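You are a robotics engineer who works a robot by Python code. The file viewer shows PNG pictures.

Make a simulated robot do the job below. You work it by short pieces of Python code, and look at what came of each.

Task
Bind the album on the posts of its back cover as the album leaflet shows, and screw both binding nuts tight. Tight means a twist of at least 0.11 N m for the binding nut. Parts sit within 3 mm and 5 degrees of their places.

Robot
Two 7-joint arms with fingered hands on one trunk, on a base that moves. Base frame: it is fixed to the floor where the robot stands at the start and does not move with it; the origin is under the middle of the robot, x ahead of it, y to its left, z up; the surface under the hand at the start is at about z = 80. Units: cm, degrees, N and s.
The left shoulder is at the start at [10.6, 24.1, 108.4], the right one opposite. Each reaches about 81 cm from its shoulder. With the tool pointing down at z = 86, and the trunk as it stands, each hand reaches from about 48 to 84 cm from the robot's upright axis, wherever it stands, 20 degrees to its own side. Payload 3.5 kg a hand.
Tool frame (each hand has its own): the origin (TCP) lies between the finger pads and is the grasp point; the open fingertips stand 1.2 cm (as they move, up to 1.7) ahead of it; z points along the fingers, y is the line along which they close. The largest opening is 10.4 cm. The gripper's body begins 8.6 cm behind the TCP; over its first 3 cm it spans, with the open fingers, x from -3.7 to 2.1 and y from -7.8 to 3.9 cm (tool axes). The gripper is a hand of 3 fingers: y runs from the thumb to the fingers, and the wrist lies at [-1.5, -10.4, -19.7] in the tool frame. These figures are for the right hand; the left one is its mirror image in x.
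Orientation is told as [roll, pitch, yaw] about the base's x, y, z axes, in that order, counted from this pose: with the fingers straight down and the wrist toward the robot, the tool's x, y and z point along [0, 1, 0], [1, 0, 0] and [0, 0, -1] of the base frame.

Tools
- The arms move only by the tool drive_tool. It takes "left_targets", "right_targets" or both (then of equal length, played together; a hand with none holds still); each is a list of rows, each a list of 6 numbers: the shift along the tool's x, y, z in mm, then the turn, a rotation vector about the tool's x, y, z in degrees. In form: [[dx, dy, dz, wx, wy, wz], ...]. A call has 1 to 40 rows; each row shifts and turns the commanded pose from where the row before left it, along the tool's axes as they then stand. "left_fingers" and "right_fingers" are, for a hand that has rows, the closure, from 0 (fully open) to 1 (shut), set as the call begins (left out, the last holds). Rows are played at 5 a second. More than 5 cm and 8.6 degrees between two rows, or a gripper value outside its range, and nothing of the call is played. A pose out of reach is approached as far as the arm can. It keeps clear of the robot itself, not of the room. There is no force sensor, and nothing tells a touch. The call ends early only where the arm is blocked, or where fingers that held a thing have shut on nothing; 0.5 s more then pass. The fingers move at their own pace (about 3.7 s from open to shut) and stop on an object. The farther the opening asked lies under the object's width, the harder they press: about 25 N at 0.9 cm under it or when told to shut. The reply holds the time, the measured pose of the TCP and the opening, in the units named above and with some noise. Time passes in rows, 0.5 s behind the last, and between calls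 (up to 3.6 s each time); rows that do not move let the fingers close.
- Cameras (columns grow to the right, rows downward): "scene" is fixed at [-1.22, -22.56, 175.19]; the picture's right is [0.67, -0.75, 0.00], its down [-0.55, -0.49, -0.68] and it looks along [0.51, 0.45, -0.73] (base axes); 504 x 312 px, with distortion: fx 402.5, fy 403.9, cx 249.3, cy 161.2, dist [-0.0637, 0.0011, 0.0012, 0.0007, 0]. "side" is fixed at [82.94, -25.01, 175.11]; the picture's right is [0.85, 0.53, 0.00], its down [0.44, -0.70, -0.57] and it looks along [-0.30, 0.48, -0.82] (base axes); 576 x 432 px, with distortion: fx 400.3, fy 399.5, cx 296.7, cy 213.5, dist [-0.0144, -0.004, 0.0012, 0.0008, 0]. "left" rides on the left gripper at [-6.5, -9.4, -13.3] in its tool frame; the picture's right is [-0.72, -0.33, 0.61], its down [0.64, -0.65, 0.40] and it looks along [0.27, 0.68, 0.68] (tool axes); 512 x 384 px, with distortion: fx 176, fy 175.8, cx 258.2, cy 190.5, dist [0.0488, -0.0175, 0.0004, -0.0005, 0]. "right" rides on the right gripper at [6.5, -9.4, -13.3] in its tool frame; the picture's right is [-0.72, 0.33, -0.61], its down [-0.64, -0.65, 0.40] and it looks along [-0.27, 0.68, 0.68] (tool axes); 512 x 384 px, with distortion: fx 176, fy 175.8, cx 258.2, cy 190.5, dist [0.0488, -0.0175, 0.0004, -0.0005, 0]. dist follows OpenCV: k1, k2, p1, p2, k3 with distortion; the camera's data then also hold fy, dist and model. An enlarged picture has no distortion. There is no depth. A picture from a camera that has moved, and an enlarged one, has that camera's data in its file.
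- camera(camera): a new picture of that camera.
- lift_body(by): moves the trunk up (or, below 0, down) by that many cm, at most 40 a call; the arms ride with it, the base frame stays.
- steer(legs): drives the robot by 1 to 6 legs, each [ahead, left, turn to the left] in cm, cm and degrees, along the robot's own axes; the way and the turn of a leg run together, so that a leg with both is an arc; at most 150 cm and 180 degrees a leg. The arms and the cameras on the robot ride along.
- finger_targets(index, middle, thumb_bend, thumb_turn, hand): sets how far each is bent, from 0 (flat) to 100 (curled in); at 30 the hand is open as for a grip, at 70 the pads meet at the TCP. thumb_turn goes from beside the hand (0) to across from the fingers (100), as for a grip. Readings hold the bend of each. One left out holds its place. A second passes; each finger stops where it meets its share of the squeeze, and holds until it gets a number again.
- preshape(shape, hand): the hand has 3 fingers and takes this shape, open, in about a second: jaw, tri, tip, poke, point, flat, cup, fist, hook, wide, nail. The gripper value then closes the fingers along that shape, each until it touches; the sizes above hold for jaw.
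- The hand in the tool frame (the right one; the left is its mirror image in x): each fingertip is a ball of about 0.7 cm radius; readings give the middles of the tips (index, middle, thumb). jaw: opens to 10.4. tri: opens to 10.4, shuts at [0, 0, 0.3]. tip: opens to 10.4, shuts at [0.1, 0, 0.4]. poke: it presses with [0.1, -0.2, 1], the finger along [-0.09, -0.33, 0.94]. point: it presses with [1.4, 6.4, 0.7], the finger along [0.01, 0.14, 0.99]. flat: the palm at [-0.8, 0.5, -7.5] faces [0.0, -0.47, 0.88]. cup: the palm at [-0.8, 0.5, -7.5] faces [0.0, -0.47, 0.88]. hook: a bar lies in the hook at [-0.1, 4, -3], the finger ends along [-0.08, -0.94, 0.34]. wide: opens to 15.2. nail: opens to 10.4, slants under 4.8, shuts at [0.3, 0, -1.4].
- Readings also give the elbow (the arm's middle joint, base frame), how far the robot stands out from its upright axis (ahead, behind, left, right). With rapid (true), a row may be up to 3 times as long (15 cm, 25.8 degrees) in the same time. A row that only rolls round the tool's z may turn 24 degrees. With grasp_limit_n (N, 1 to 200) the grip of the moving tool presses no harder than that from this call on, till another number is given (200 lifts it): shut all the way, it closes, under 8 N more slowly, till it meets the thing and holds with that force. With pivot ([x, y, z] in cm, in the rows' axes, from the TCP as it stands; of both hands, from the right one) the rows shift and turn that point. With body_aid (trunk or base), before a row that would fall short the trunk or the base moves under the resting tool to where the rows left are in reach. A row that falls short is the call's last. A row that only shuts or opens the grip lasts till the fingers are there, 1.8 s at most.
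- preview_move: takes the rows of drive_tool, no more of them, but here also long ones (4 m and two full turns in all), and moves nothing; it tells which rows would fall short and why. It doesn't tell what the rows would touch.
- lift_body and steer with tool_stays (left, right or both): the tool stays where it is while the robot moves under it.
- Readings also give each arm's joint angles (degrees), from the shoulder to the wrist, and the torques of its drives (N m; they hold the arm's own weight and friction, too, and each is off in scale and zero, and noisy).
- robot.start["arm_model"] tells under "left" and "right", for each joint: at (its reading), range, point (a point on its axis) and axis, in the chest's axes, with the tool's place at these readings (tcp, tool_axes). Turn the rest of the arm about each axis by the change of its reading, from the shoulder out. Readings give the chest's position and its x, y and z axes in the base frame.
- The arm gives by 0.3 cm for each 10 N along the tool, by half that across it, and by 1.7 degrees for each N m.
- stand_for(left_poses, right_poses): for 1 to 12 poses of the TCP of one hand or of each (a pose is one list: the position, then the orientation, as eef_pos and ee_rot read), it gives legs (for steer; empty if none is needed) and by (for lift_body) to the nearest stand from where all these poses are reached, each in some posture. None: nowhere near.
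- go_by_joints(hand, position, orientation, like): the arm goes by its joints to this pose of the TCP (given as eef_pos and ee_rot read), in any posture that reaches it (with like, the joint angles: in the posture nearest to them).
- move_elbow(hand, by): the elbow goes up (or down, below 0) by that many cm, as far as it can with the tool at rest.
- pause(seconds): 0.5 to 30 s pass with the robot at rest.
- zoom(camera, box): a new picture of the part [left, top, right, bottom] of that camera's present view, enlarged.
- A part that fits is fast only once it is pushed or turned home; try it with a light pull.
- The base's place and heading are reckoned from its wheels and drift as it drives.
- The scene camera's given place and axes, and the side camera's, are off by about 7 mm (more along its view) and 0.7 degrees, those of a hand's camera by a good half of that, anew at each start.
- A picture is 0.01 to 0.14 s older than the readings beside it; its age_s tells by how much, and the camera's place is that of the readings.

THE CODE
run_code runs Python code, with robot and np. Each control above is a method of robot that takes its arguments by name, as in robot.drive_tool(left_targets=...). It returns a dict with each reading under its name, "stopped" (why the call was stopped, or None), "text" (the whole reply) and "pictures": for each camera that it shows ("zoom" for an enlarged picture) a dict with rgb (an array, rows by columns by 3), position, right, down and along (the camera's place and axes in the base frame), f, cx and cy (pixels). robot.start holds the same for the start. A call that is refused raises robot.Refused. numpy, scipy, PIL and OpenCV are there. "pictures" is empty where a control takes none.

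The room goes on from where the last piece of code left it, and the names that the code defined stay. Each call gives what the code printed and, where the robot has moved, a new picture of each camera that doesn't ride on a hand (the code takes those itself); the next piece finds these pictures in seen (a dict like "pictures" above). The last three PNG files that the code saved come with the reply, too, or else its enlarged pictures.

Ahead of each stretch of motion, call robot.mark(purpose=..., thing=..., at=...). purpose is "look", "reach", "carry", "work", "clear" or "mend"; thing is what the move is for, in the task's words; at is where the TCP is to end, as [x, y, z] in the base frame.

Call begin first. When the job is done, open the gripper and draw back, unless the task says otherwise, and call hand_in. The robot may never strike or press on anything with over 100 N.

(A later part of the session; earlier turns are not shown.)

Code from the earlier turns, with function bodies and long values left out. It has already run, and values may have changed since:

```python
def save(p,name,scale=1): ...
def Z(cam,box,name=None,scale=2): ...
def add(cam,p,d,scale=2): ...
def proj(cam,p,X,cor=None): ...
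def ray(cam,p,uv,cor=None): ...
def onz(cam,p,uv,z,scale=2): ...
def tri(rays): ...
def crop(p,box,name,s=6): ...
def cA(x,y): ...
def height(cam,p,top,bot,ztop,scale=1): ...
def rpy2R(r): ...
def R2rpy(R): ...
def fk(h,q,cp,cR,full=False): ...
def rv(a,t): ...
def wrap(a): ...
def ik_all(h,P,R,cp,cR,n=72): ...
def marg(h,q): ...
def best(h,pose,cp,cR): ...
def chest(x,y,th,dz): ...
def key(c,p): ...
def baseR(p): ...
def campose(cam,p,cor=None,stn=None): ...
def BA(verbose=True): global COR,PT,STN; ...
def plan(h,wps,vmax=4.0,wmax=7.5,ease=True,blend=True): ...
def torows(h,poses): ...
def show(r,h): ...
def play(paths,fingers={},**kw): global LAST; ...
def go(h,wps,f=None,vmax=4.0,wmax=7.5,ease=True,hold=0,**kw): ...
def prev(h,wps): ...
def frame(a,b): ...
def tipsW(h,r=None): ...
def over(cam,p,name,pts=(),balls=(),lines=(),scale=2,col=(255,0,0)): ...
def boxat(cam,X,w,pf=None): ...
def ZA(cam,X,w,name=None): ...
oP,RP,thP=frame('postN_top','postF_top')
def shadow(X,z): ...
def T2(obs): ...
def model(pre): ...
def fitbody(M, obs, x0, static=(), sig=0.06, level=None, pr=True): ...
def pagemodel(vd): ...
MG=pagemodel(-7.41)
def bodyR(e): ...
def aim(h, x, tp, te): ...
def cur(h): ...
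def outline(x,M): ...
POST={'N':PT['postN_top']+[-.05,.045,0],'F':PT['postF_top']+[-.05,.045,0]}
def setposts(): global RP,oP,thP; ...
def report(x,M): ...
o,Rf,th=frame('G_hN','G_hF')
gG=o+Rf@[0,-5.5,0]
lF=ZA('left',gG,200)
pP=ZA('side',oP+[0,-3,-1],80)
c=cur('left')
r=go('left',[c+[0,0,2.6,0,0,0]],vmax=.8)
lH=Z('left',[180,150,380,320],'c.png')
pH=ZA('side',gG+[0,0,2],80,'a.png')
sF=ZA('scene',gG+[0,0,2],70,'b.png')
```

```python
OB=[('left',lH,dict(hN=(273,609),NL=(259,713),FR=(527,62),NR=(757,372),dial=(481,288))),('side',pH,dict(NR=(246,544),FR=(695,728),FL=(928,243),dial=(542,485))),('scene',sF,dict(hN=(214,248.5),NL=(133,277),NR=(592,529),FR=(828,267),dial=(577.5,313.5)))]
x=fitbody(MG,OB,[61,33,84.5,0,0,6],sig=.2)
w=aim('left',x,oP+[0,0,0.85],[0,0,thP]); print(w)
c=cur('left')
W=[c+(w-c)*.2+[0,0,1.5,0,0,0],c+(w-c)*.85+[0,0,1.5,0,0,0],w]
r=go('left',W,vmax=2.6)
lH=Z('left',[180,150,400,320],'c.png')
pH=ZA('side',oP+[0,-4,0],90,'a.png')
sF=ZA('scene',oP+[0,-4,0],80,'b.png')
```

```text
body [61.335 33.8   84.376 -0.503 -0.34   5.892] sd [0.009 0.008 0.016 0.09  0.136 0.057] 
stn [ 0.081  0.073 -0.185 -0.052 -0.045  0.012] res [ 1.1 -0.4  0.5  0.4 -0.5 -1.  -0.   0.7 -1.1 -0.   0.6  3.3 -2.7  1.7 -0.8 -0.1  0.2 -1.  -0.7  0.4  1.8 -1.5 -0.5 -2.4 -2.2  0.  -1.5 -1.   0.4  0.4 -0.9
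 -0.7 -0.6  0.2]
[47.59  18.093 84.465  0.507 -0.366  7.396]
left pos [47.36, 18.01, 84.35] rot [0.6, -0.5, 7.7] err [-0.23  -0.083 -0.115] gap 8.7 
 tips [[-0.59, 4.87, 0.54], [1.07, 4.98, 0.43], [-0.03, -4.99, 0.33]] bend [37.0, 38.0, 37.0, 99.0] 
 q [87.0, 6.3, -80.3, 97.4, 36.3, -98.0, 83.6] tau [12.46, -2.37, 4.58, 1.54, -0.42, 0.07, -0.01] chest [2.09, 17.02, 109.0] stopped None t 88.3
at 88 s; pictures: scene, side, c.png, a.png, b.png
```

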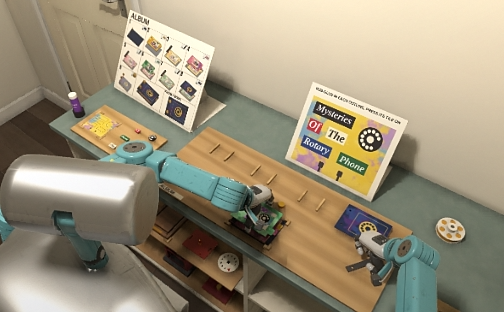

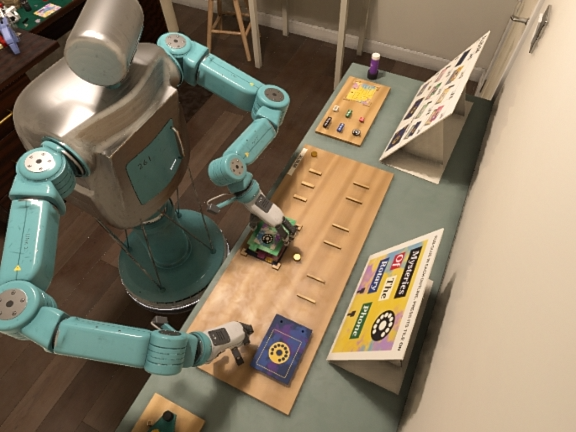

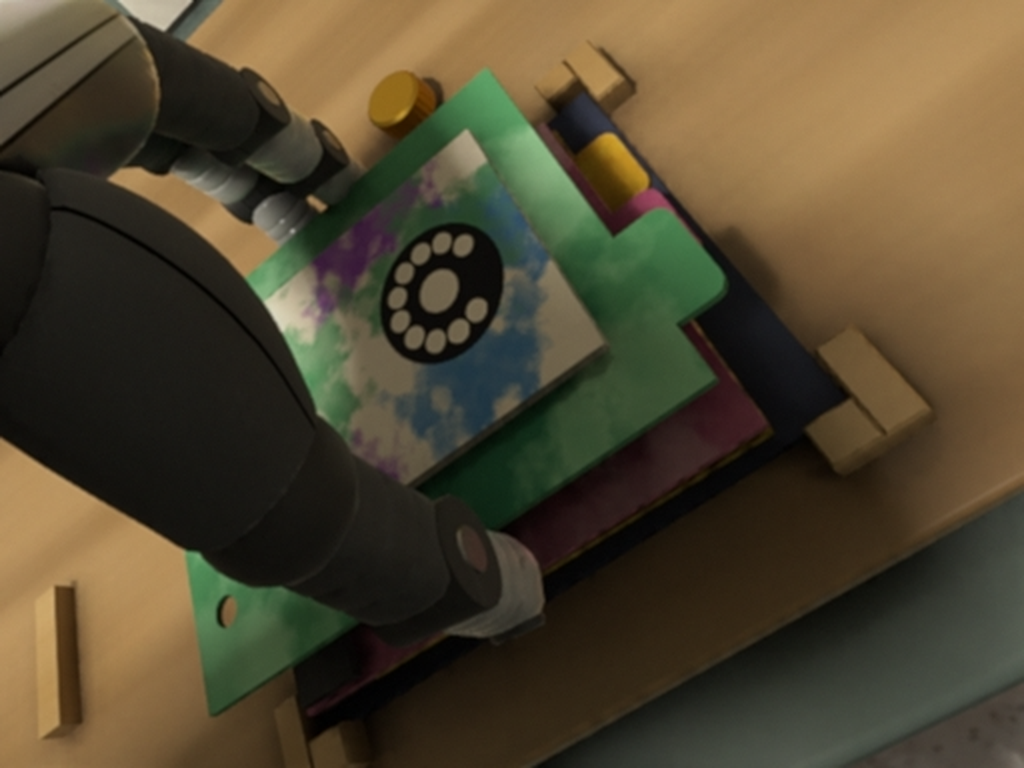

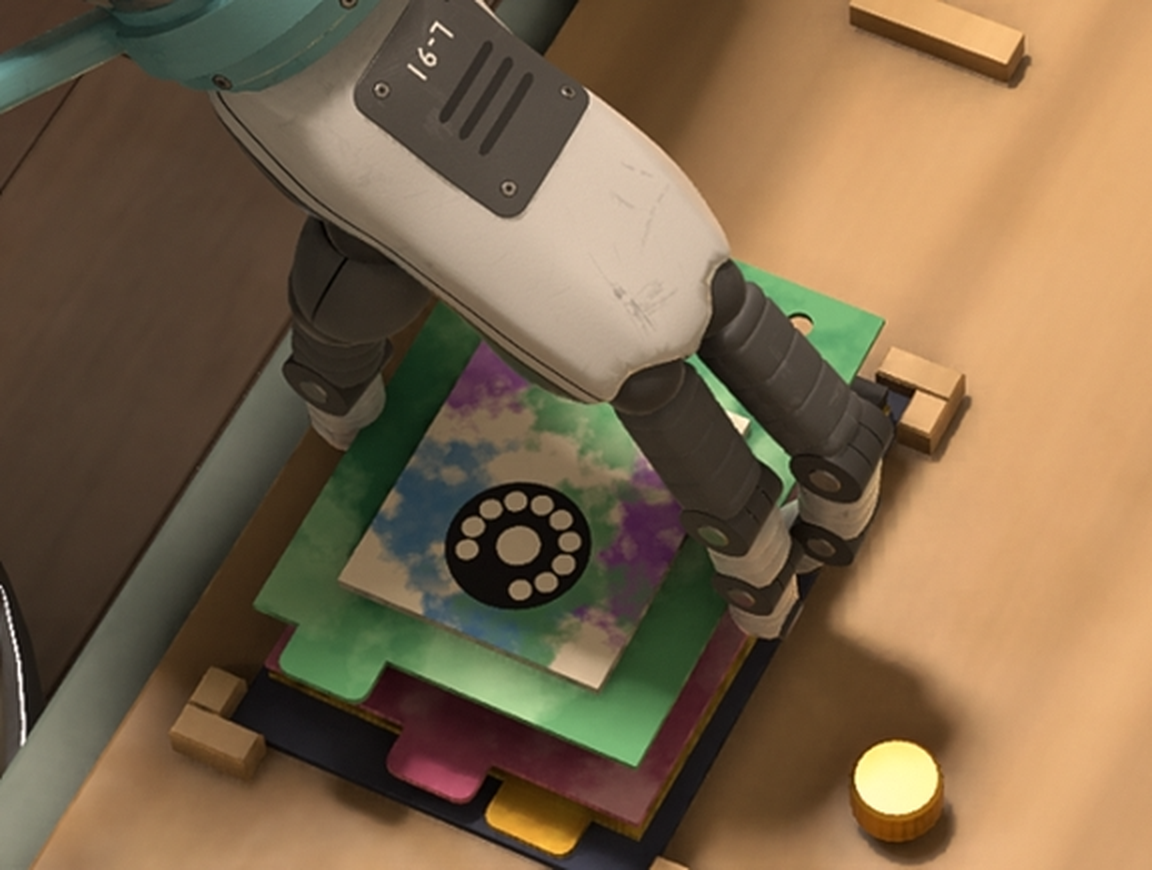

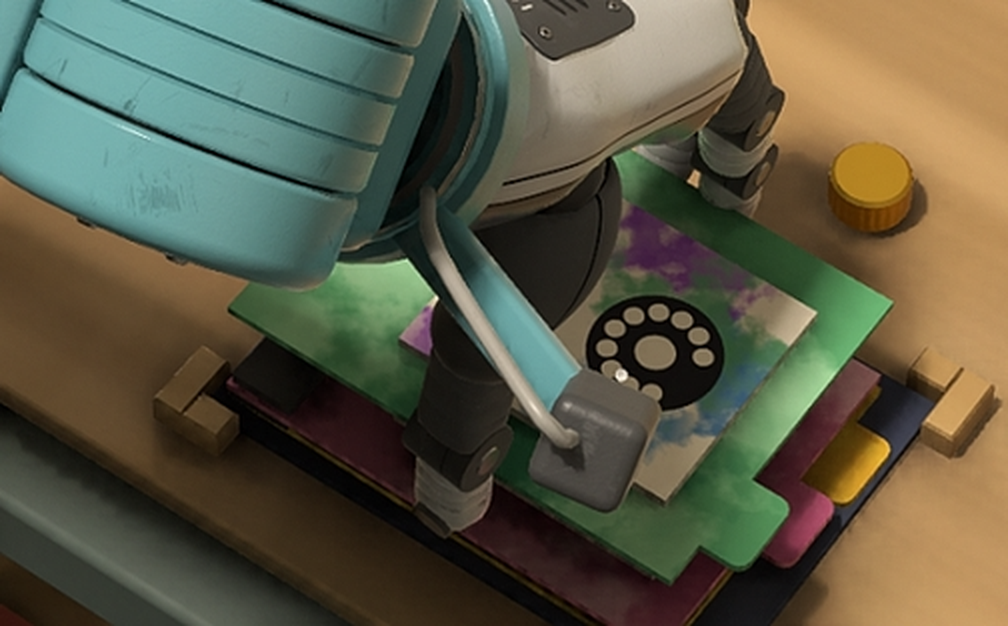

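```python
OB=[('left',lH,dict(hN=(227,611),NL=(211,715),FR=(487,67),NR=(720,380),dial=(439.5,291))),('side',pH,dict(NR=(252,605),FR=(638,765),FL=(885,319),dial=(518.5,545))),('scene',sF,dict(NL=(227,309),NR=(669,581),FR=(894,302),dial=(656,352)))]
x=fitbody(MG,OB,np.r_[oP,0,0,6],[('left',lH,dict(nut1_top=(394,98)))],sig=.2); report(x,MG)
if np.linalg.norm((x[:3]-oP)[:2])<.5:
    r=play({'left':[aim('left',x,oP+[0,0,.42],[0,0,thP])]})
    lH=Z('left',[180,150,400,320],'c.png')
    pH=ZA('side',oP+[0,-4,0],90,'a.png')
    sF=ZA('scene',oP+[0,-4,0],80,'b.png')
```

```text
body [46.862 23.394 84.61   1.201  0.078  6.728] sd [0.01  0.008 0.019 0.11  0.156 0.062] 
stn [ 0.1    0.046 -0.013 -0.061 -0.076  0.114] res [ 0.8  0.   1.2  1.6  1.5 -1.5 -1.9 -0.6  0.5  0.7  2.2  0.5 -3.4  1.2 -0.5 -0.9  0.5  0.   0.7 -2.3  1.4  0.  -0.7 -0.5 -2.3 -0.2 -2.3 -0.4  0.5  0.2 -0.1
 -0.9 -1.1  1.6]
N hole-post [-0.012 -0.111  0.91 ]
F hole-post [-0.011 -0.108  0.91 ]
left pos [47.5, 18.14, 84.08] rot [-0.5, -0.6, 7.6] err [-0.1   -0.06  -0.008] gap 8.7 
 tips [[-0.59, 4.87, 0.54], [1.07, 4.98, 0.43], [-0.03, -4.99, 0.33]] bend [37.0, 38.0, 37.0, 99.0] 
 q [86.3, 7.3, -80.2, 98.4, 35.7, -97.0, 84.1] tau [12.31, -1.59, 4.41, 1.99, -0.54, 0.14, 0.04] chest [2.08, 17.02, 109.0] stopped None t 89.0
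at 89 s; pictures: scene, side, c.png, a.png, b.png
```

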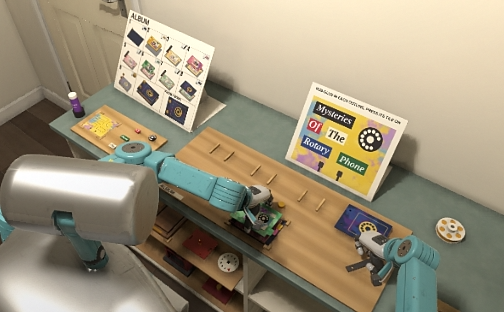

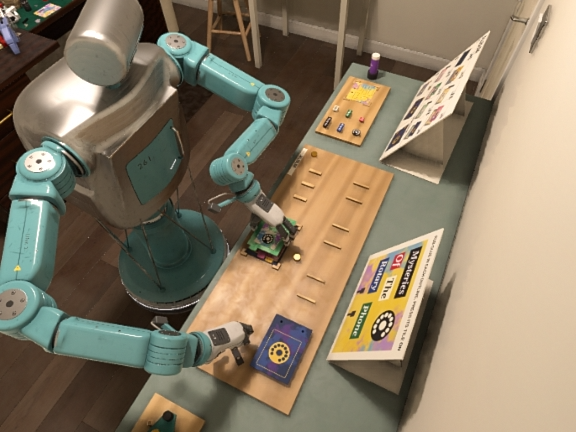

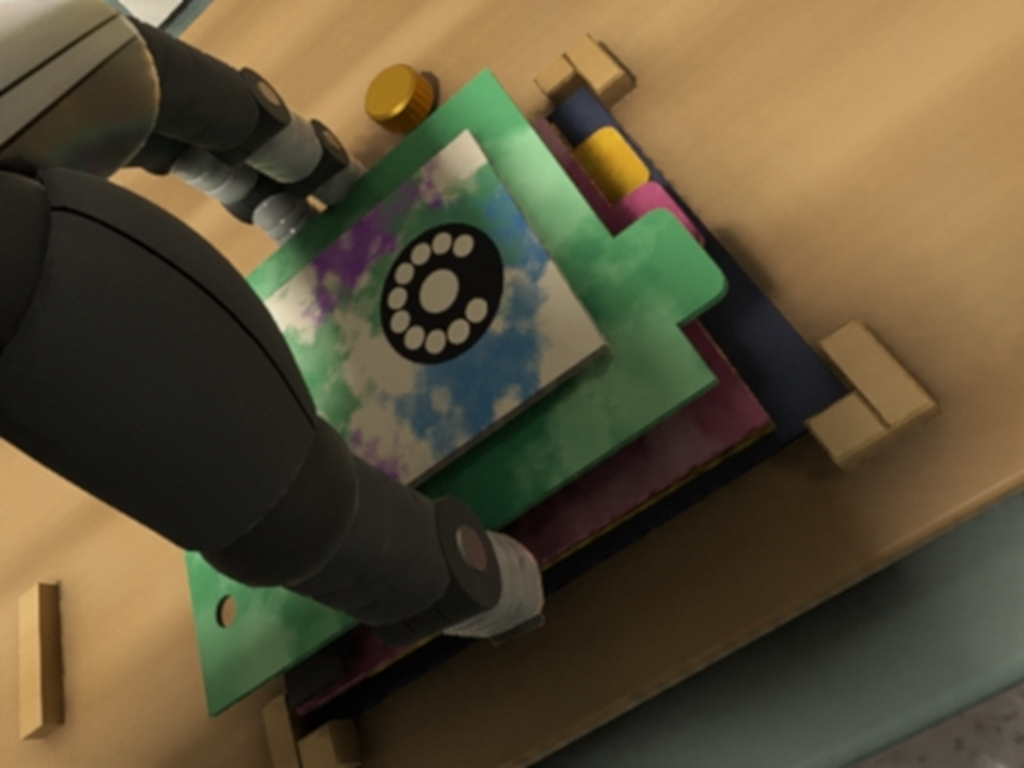

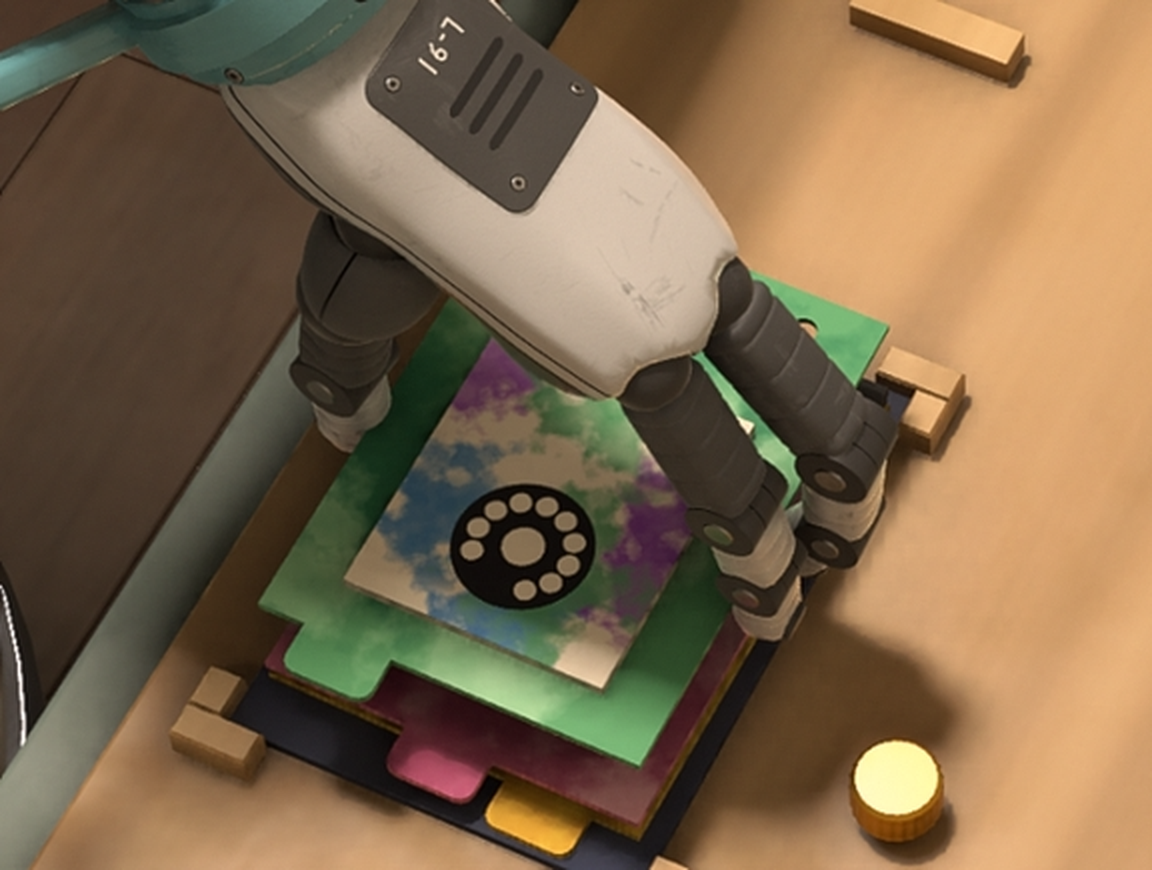

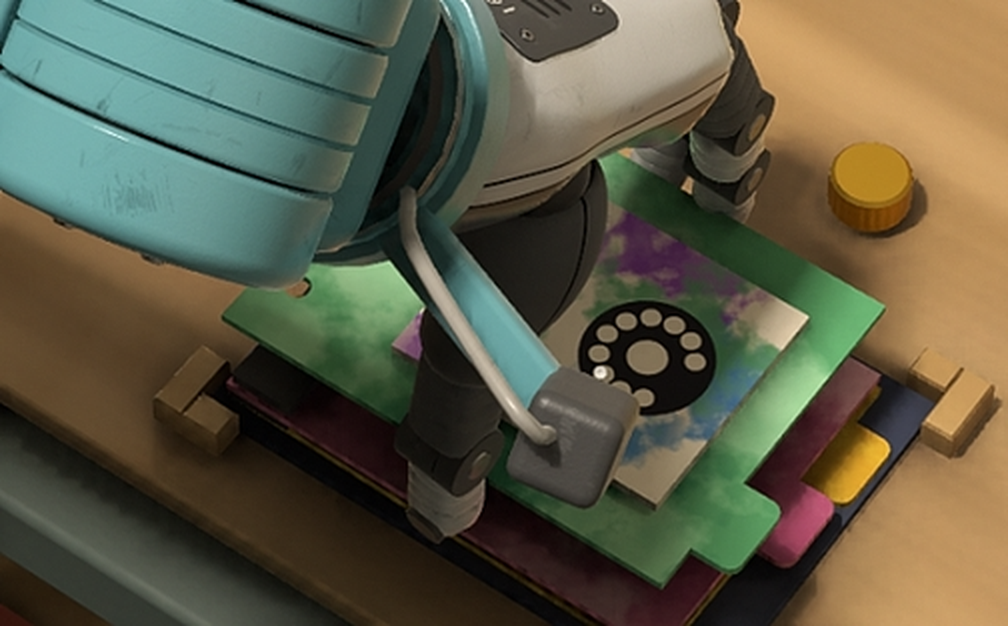

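```python
OB=[('left',lH,dict(hN=(227,611),NL=(211,715),FR=(487,67),NR=(720,381),dial=(439.5,291))),('side',pH,dict(NR=(257,604),FR=(641,764),FL=(890,326),dial=(523,546))),('scene',sF,dict(NL=(220,318),NR=(661,585),FR=(886,306),dial=(648,357)))]
x=fitbody(MG,OB,np.r_[oP,0,0,6],[('left',lH,dict(nut1_top=(390,92)))],sig=.2); report(x,MG)
if np.linalg.norm((x[:3]-oP)[:2])<.13:
    r=play({'left':[aim('left',x,oP+[0,-.01,dz],[-.5,0,thP]) for dz in(0.35,0.05,-.3,-.6)]})
    rr=ZA('right',oP+[0,-2,-1],130,'c.png')
    pH=ZA('side',oP+[0,-4,0],90,'a.png')
    lH=Z('left',[180,150,400,320],'b.png')
```

```text
body [46.848 23.571 84.134  0.081 -0.081  6.563] sd [0.01  0.008 0.019 0.108 0.155 0.061] 
stn [ 0.199 -0.05  -0.087 -0.086 -0.104  0.023] res [ 0.9  0.   1.4  1.4  1.6 -1.2 -2.4 -0.1  0.4  1.4  2.2  0.7 -3.1  1.2 -1.9 -1.3  0.6  0.1  2.1 -2.4  0.9 -0.7 -0.2 -0.7 -2.  -0.  -1.5 -2.5  1.  -0.2 -0.4
 -1.2 -1.5  0.3]
N hole-post [-0.027  0.074  0.427]
F hole-post [-0.025  0.061  0.442]
left pos [47.38, 18.05, 83.06] rot [-1.2, -0.5, 7.6] err [-0.259 -0.075 -0.048] gap 8.63 
 tips [[-0.59, 4.87, 0.54], [1.07, 4.98, 0.43], [-0.03, -4.99, 0.33]] bend [37.0, 38.0, 37.0, 98.0] 
 q [86.1, 7.8, -81.7, 98.2, 35.6, -95.0, 85.3] tau [12.78, -1.63, 4.75, 1.47, -0.42, 0.2, -0.04] chest [2.1, 17.03, 108.96] stopped None t 90.1
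at 90 s; pictures: scene, side, c.png, a.png, b.png
```

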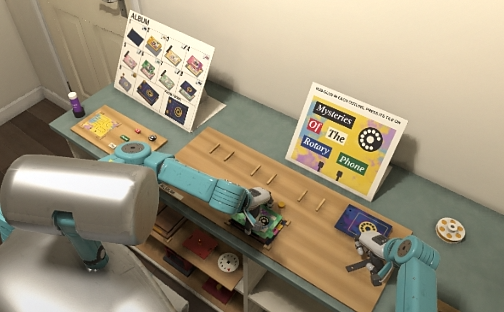

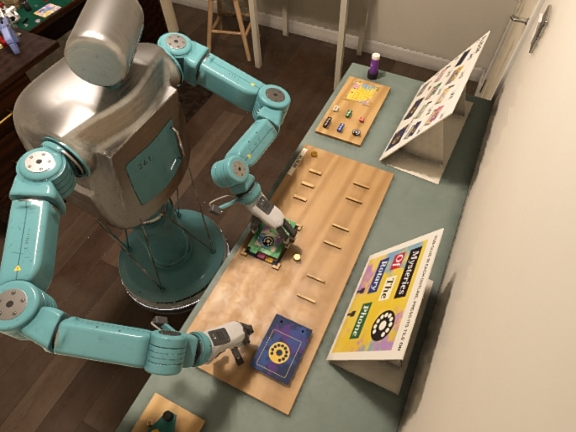

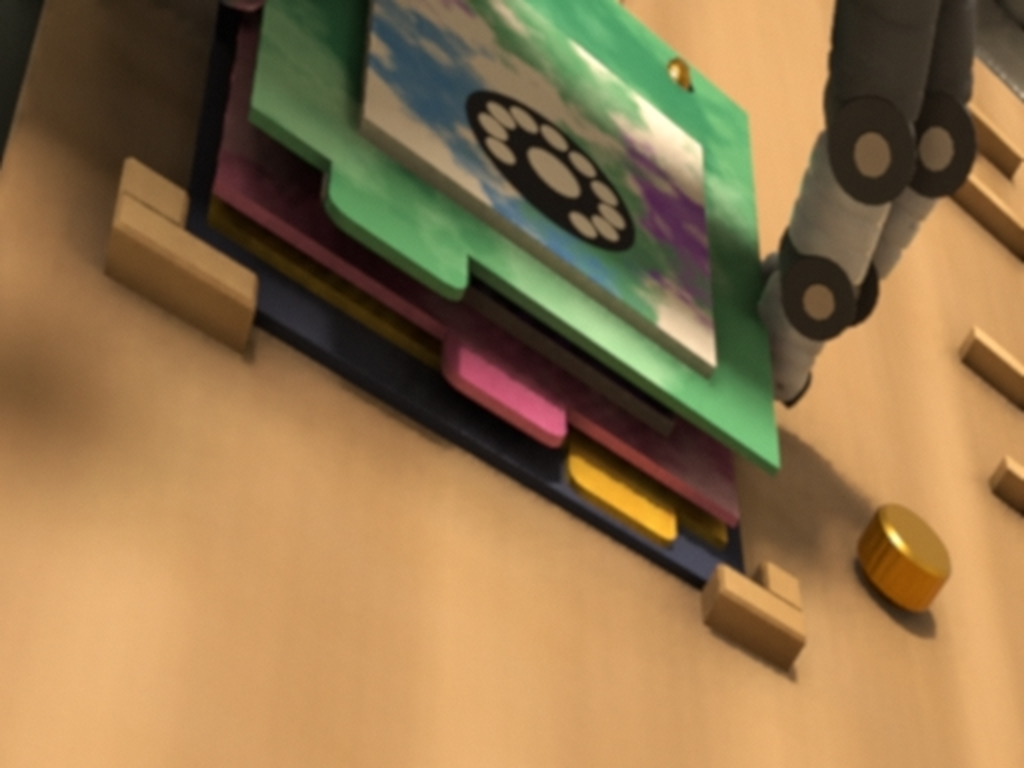

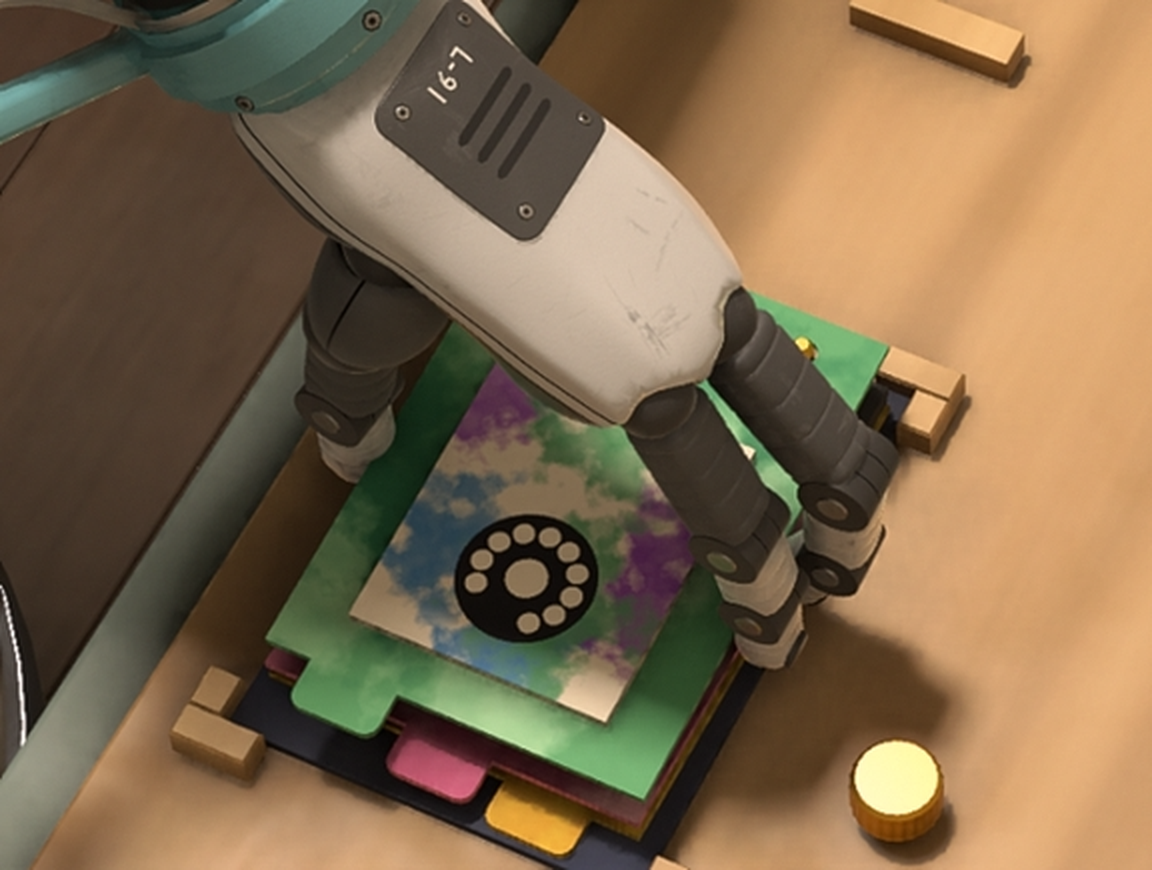

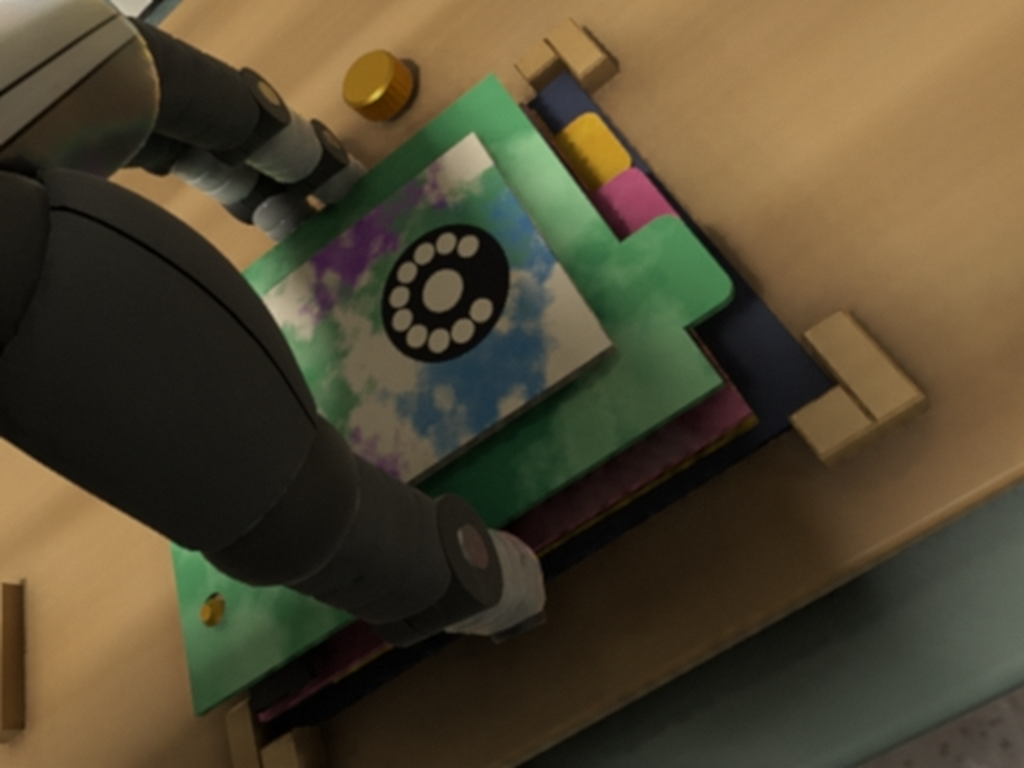

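```python
c=cur('left')
r=play({'left':[c+[0,-.03,-.3,-1.5,0,0],c+[0,-.04,-.6,-3,0,0]]})
robot.mark(purpose='clear',thing='green page',at=[47.5,18.0,86.0])
r=play({'left':[cur('left')]*3},{'left':0.0})
rr=ZA('right',oP+[0,-3,-1.5],150,'a.png')
sF=ZA('scene',oP+[0,-4,0],80,'b.png')
c=cur('left'); n2=PT['nut2_top']
for y_ in(7,-15): prev('left',[c+[0,0,4,0,0,0],[n2[0],n2[1]-1,86,0,0,y_],[n2[0],n2[1],82,0,0,y_]])
```

```text
left pos [47.48, 18.0, 82.44] rot [-4.0, -0.2, 7.5] err [-0.159 -0.085 -0.068] gap 8.64 
 tips [[-0.59, 4.87, 0.54], [1.07, 4.98, 0.43], [-0.03, -4.99, 0.33]] bend [37.0, 38.0, 37.0, 98.0] 
 q [84.6, 9.3, -81.1, 99.3, 34.8, -92.6, 86.2] tau [11.99, -2.1, 4.4, 1.8, -0.38, 0.27, 0.04] chest [2.07, 17.04, 108.97] stopped None t 90.8
left pos [47.56, 18.03, 82.48] rot [-4.0, -0.2, 7.5] err [-0.079 -0.055 -0.028] gap 9.84 
 tips [[-0.61, 5.76, 0.33], [1.17, 5.86, 0.38], [0.0, -5.82, 0.25]] bend [31.0, 30.0, 33.0, 97.0] 
 q [84.5, 9.4, -81.1, 99.4, 34.7, -92.5, 86.3] tau [12.61, -2.05, 4.59, 1.72, -0.45, 0.16, -0.01] chest [2.1, 17.03, 108.96] stopped None t 92.9
every row is in reach
left fingertips at the last pose, as now bent (base frame): [[47.0, 50.8, 81.7], [47.0, 52.5, 81.6], [35.4, 50.0, 81.8]]
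every row is in reach
left fingertips at the last pose, as now bent (base frame): [[46.7, 48.7, 81.7], [47.3, 50.3, 81.6], [35.6, 52.2, 81.8]]
at 93 s; pictures: scene, side, a.png, b.png
```

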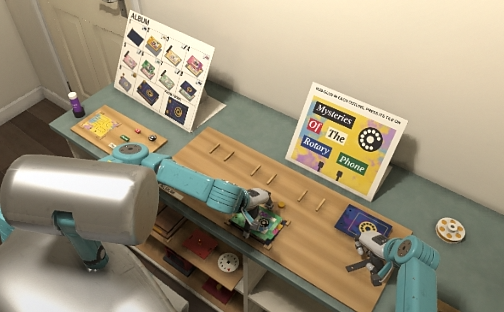

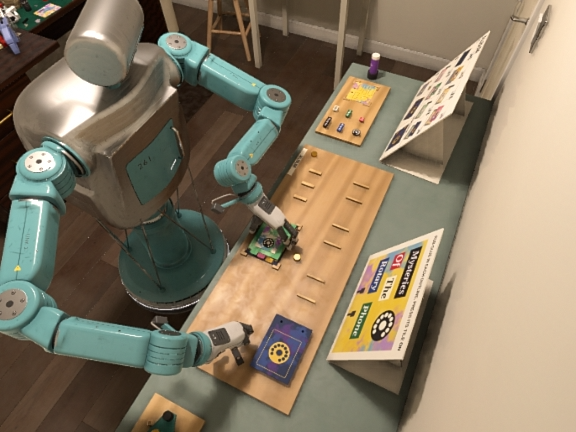

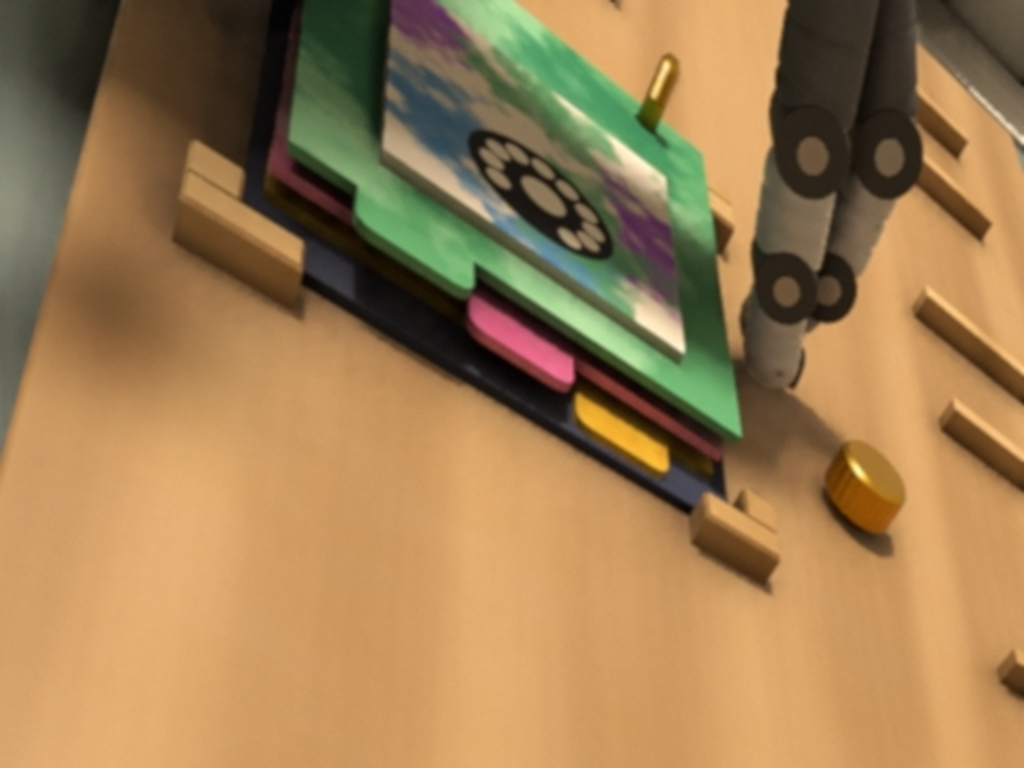

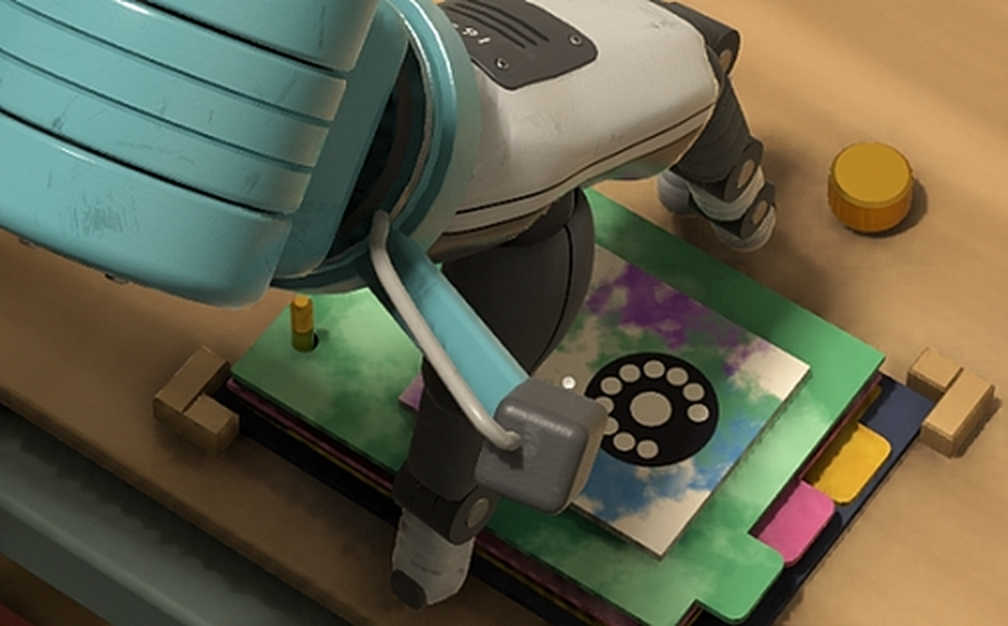

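```python
c=cur('left')
r=go('left',[c+[0,0,3.2,2,0,0],[47.2,20.5,87,-1,0,5]])
robot.mark(purpose='reach',thing='first binding nut',at=[float(n2[0]),float(n2[1]),84.5])
r=robot.preshape(shape='tri',hand='left'); show(r,'left')
r=go('left',[[n2[0]+.4,n2[1]-1.5,86.7,0,0,-14],[n2[0]+.15,n2[1]+.1,84.3,0,0,-15]],f=0.68,vmax=2.8)
print(tipsW('left'))
oS,RS,thS=frame('S2_h1','S2_h2'); show(r,'right'); print(tipsW('right'),tipsW('right')[[0,2]].mean(0),oS)
rK=Z('right',[160,160,340,310]); over('right',rK,'a.png',[PT['S2_h1'],PT['S2_h2']],tipsW('right'))
pP=ZA('side',oP+[0,-3,-1],80); over('side',pP,'b.png',[POST['N'],POST['F']])
lN=Z('left',[180,160,360,310]); over('left',lN,'c.png',[n2],tipsW('left'))
```

```text
left pos [47.06, 20.24, 86.81] rot [-1.2, 0.2, 4.9] err [-0.14 -0.26 -0.19] gap 9.84 
 tips [[-0.61, 5.76, 0.33], [1.17, 5.86, 0.38], [0.0, -5.82, 0.25]] bend [31.0, 30.0, 33.0, 97.0] 
 q [88.7, 12.3, -77.2, 103.6, 40.5, -97.4, 80.9] tau [12.69, -1.9, 4.55, 0.95, -0.41, 0.13, -0.01] chest [2.1, 17.01, 108.96] stopped None t 93.8
left pos [47.07, 20.24, 86.78] rot [-1.2, 0.2, 5.0] err [-0.13 -0.26 -0.22] gap 10.32 
 tips [[-0.85, 5.72, 0.19], [0.89, 5.85, 0.4], [0.0, -5.82, 0.25]] bend [31.0, 30.0, 30.0, 97.0] 
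 q [88.7, 12.2, -77.2, 103.5, 40.5, -97.4, 81.0] tau [12.64, -1.79, 4.7, 1.35, -0.42, 0.18, -0.02] chest [2.1, 17.03, 108.96] stopped None t 94.7
left pos [41.39, 50.64, 84.37] rot [-0.2, 0.0, -14.8] err [-0.196 -0.313  0.07 ] gap 3.36 
 tips [[-0.85, 2.37, 0.35], [0.95, 2.38, 0.45], [0.02, -2.48, 0.31]] bend [57.0, 57.0, 56.0, 100.0] 
 q [77.5, 74.3, -68.9, 121.3, 64.4, -56.7, 30.1] tau [7.95, 2.99, 4.77, 0.69, -0.15, 0.53, 0.03] chest [2.05, 17.06, 108.88] stopped None t 97.7
[[43.464 49.212 84.023]
 [43.933 50.949 83.917]
 [38.997 51.292 84.06 ]]
right pos [56.18, -10.88, 82.46] rot [0.0, -0.8, 61.1] err [-0.254 -0.198 -0.04 ] gap 2.61 
 tips [[0.1, 2.0, -1.34], [-0.92, -0.34, -4.69], [0.17, -2.08, -1.52]] bend [71.0, 93.0, 50.0, 100.0] 
 q [92.1, 61.3, -84.8, 79.5, 111.9, -55.1, -46.5] tau [13.24, 1.3, 6.34, 0.8, 0.36, 0.46, -0.1] chest [2.05, 17.06, 108.88] stopped None t 97.7
[[ 57.05   -9.097  83.828]
 [ 56.789 -11.68   87.145]
 [ 55.016 -12.637  83.951]] [ 56.033 -10.867  83.889] [ 56.006 -10.693  80.995]
at 98 s; pictures: scene, side, a.png, b.png, c.png
```

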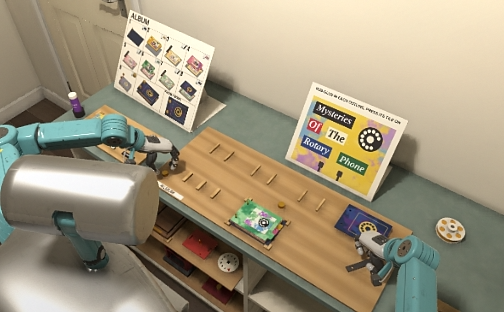

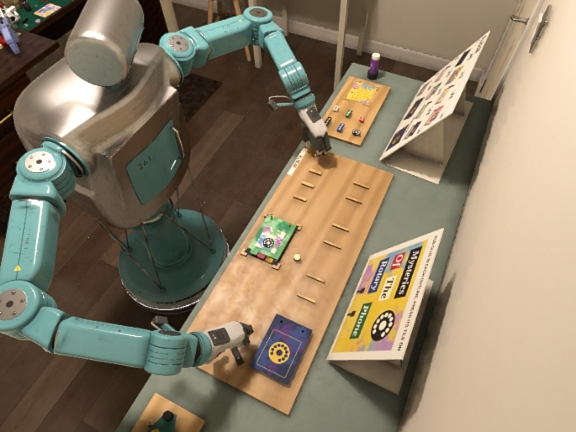

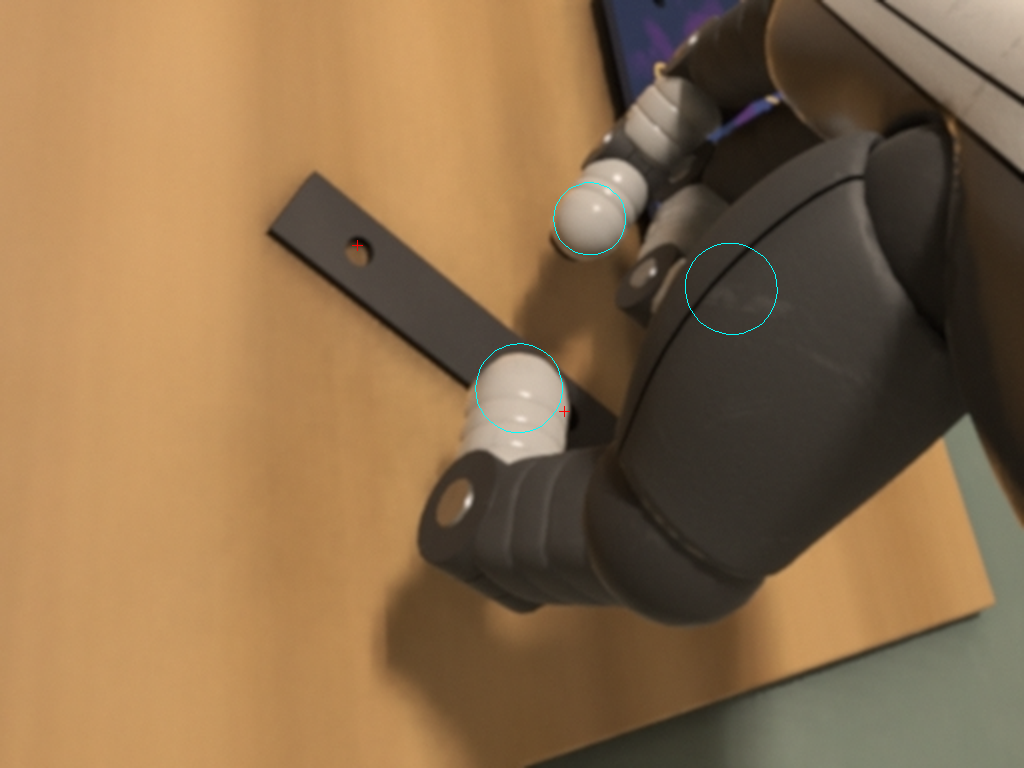

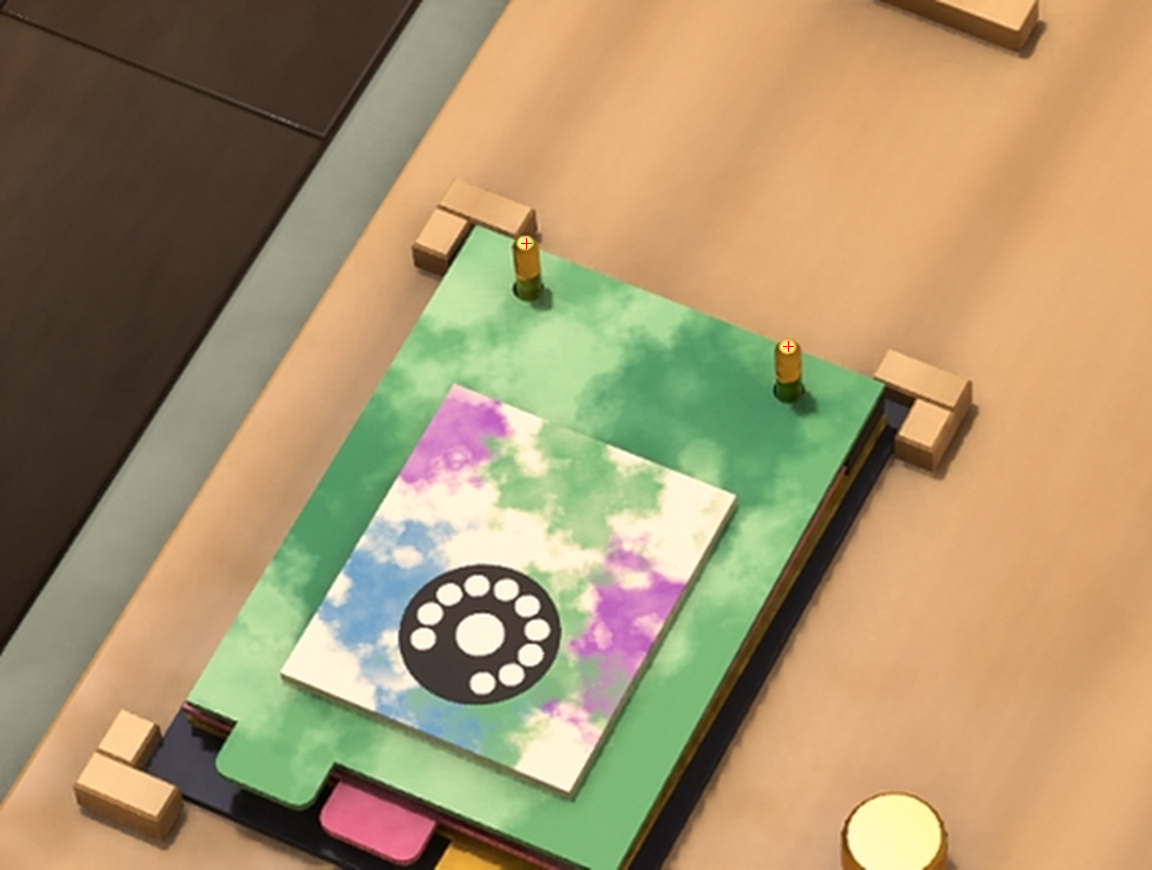

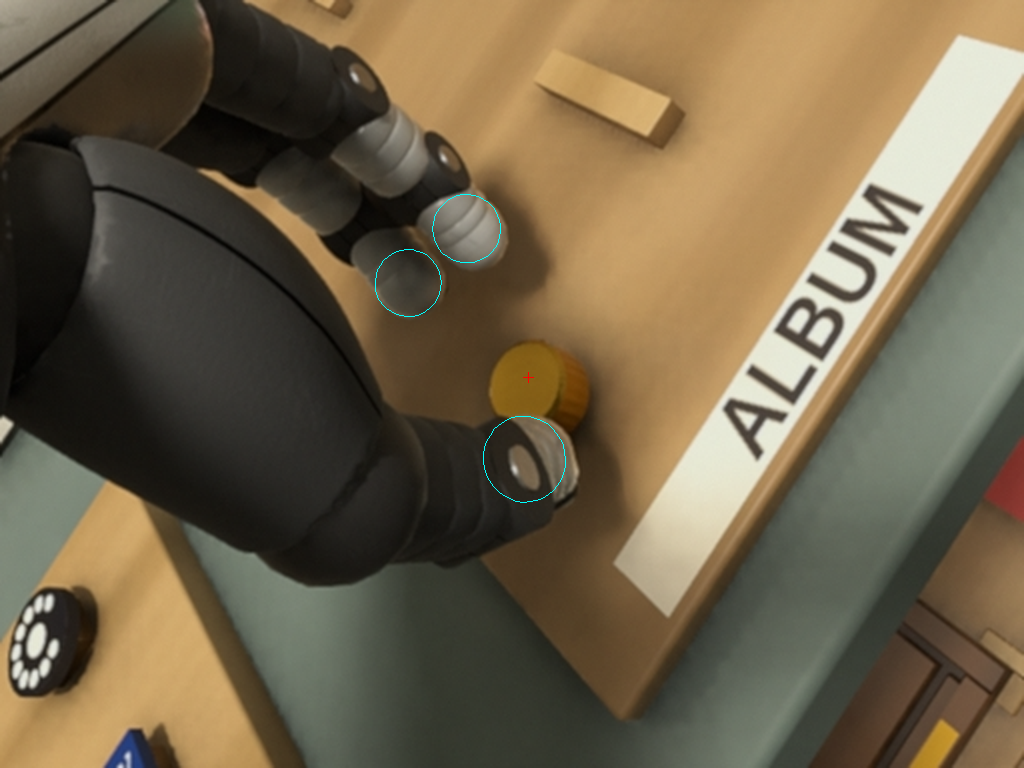

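```python
robot.mark(purpose='reach',thing='third spacer strip',at=[56.2,-10.9,80.1])
c=cur('right')
r=go('right',[np.r_[c[0],c[1]+.05,79.9,0,-1,c[5]]],vmax=1.1)
print(tipsW('right'))
rK=Z('right',[180,170,320,290]); over('right',rK,'c.png',[PT['S2_h1'],PT['S2_h2']],tipsW('right'))
```

```text
right pos [56.21, -10.83, 80.08] rot [-0.1, -0.9, 61.1] err [-0.224 -0.198  0.18 ] gap 2.65 
 tips [[0.1, 2.0, -1.34], [-0.92, -0.34, -4.69], [0.17, -2.08, -1.52]] bend [71.0, 93.0, 50.0, 100.0] 
 q [88.9, 60.2, -84.5, 77.9, 112.0, -52.7, -48.5] tau [10.31, 0.62, 4.91, 0.36, 0.09, 0.43, -0.2] chest [1.93, 16.98, 108.9] stopped None t 98.8
[[ 57.077  -9.048  81.451]
 [ 56.808 -11.633  84.766]
 [ 55.042 -12.588  81.567]]
at 99 s; pictures: scene, side, c.png
```

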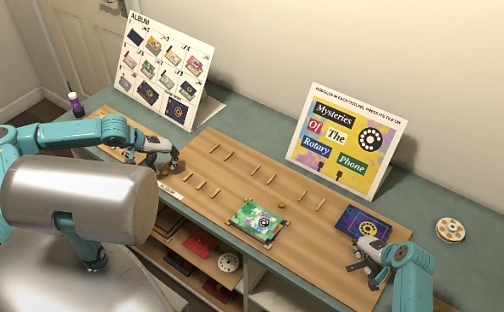

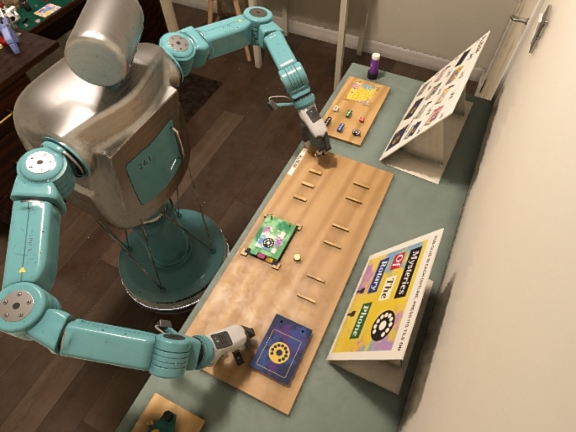

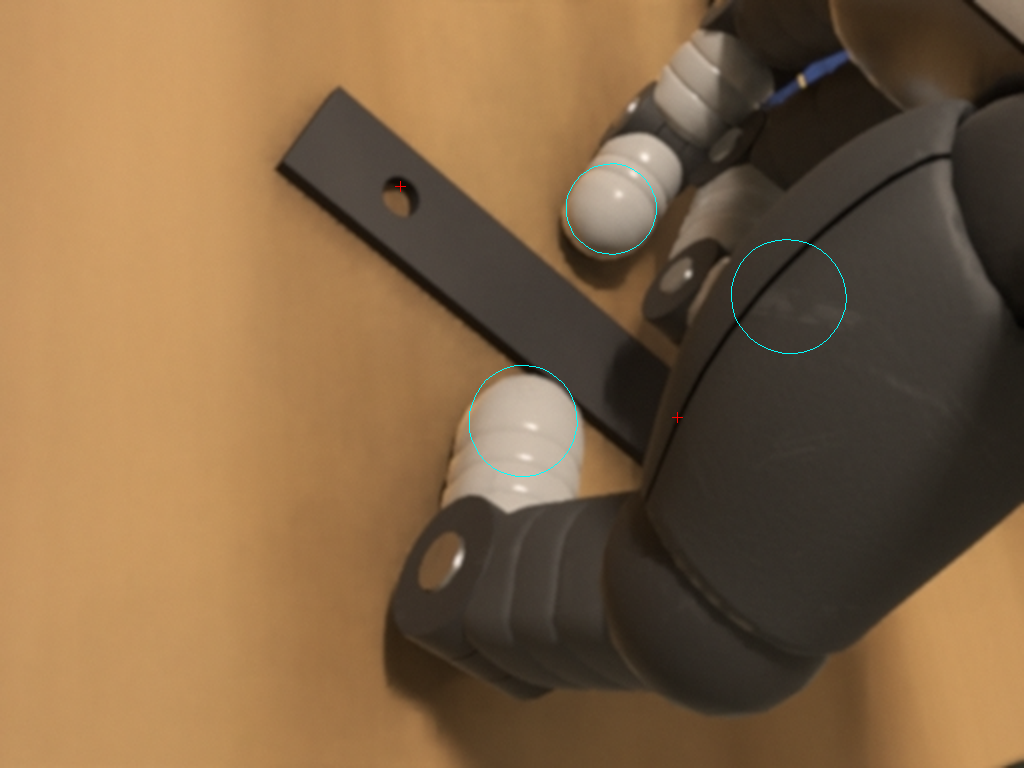

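```python
r=play({'right':[cur('right')+[0,0,.07,0,0,0]]*6},{'right':1.0},grasp_limit_n=5)
if 0.8<r['right_finger_gap']<1.7:
    robot.mark(purpose='carry',thing='third spacer strip',at=[46.9,23.7,81.9])
    c=cur('right')
    r=play({'right':[c+[0,0,dz,0,0,0] for dz in(.6,1.4,2.2)]})
rK=Z('right',[180,170,320,290],'c.png')
pK=ZA('side',oS,80,'a.png')
sK=ZA('scene',oS+[0,0,1],70,'b.png')
```

```text
right pos [56.21, -10.68, 80.04] rot [-0.1, -0.9, 61.2] err [-0.224 -0.048  0.07 ] gap 1.13 
 tips [[0.29, 1.17, -1.41], [-0.88, -0.31, -5.59], [0.35, -1.55, -1.53]] bend [74.0, 99.0, 50.0, 100.0] 
 q [89.0, 60.2, -84.4, 78.0, 111.9, -52.7, -48.4] tau [11.26, 0.85, 4.62, 0.8, 0.11, 0.36, -0.1] chest [1.96, 16.99, 108.89] stopped None t 101.2
right pos [56.37, -10.79, 82.14] rot [-0.1, -0.8, 61.2] err [-0.064 -0.158 -0.03 ] gap 1.12 
 tips [[0.29, 1.17, -1.41], [-1.02, -0.12, -5.7], [0.35, -1.55, -1.53]] bend [74.0, 100.0, 50.0, 100.0] 
 q [90.9, 60.8, -83.5, 78.9, 111.3, -55.2, -46.7] tau [13.24, 1.02, 6.44, 0.24, 0.46, 0.38, -0.16] chest [2.08, 16.96, 108.93] stopped None t 102.2
at 102 s; pictures: scene, side, c.png, a.png, b.png
```

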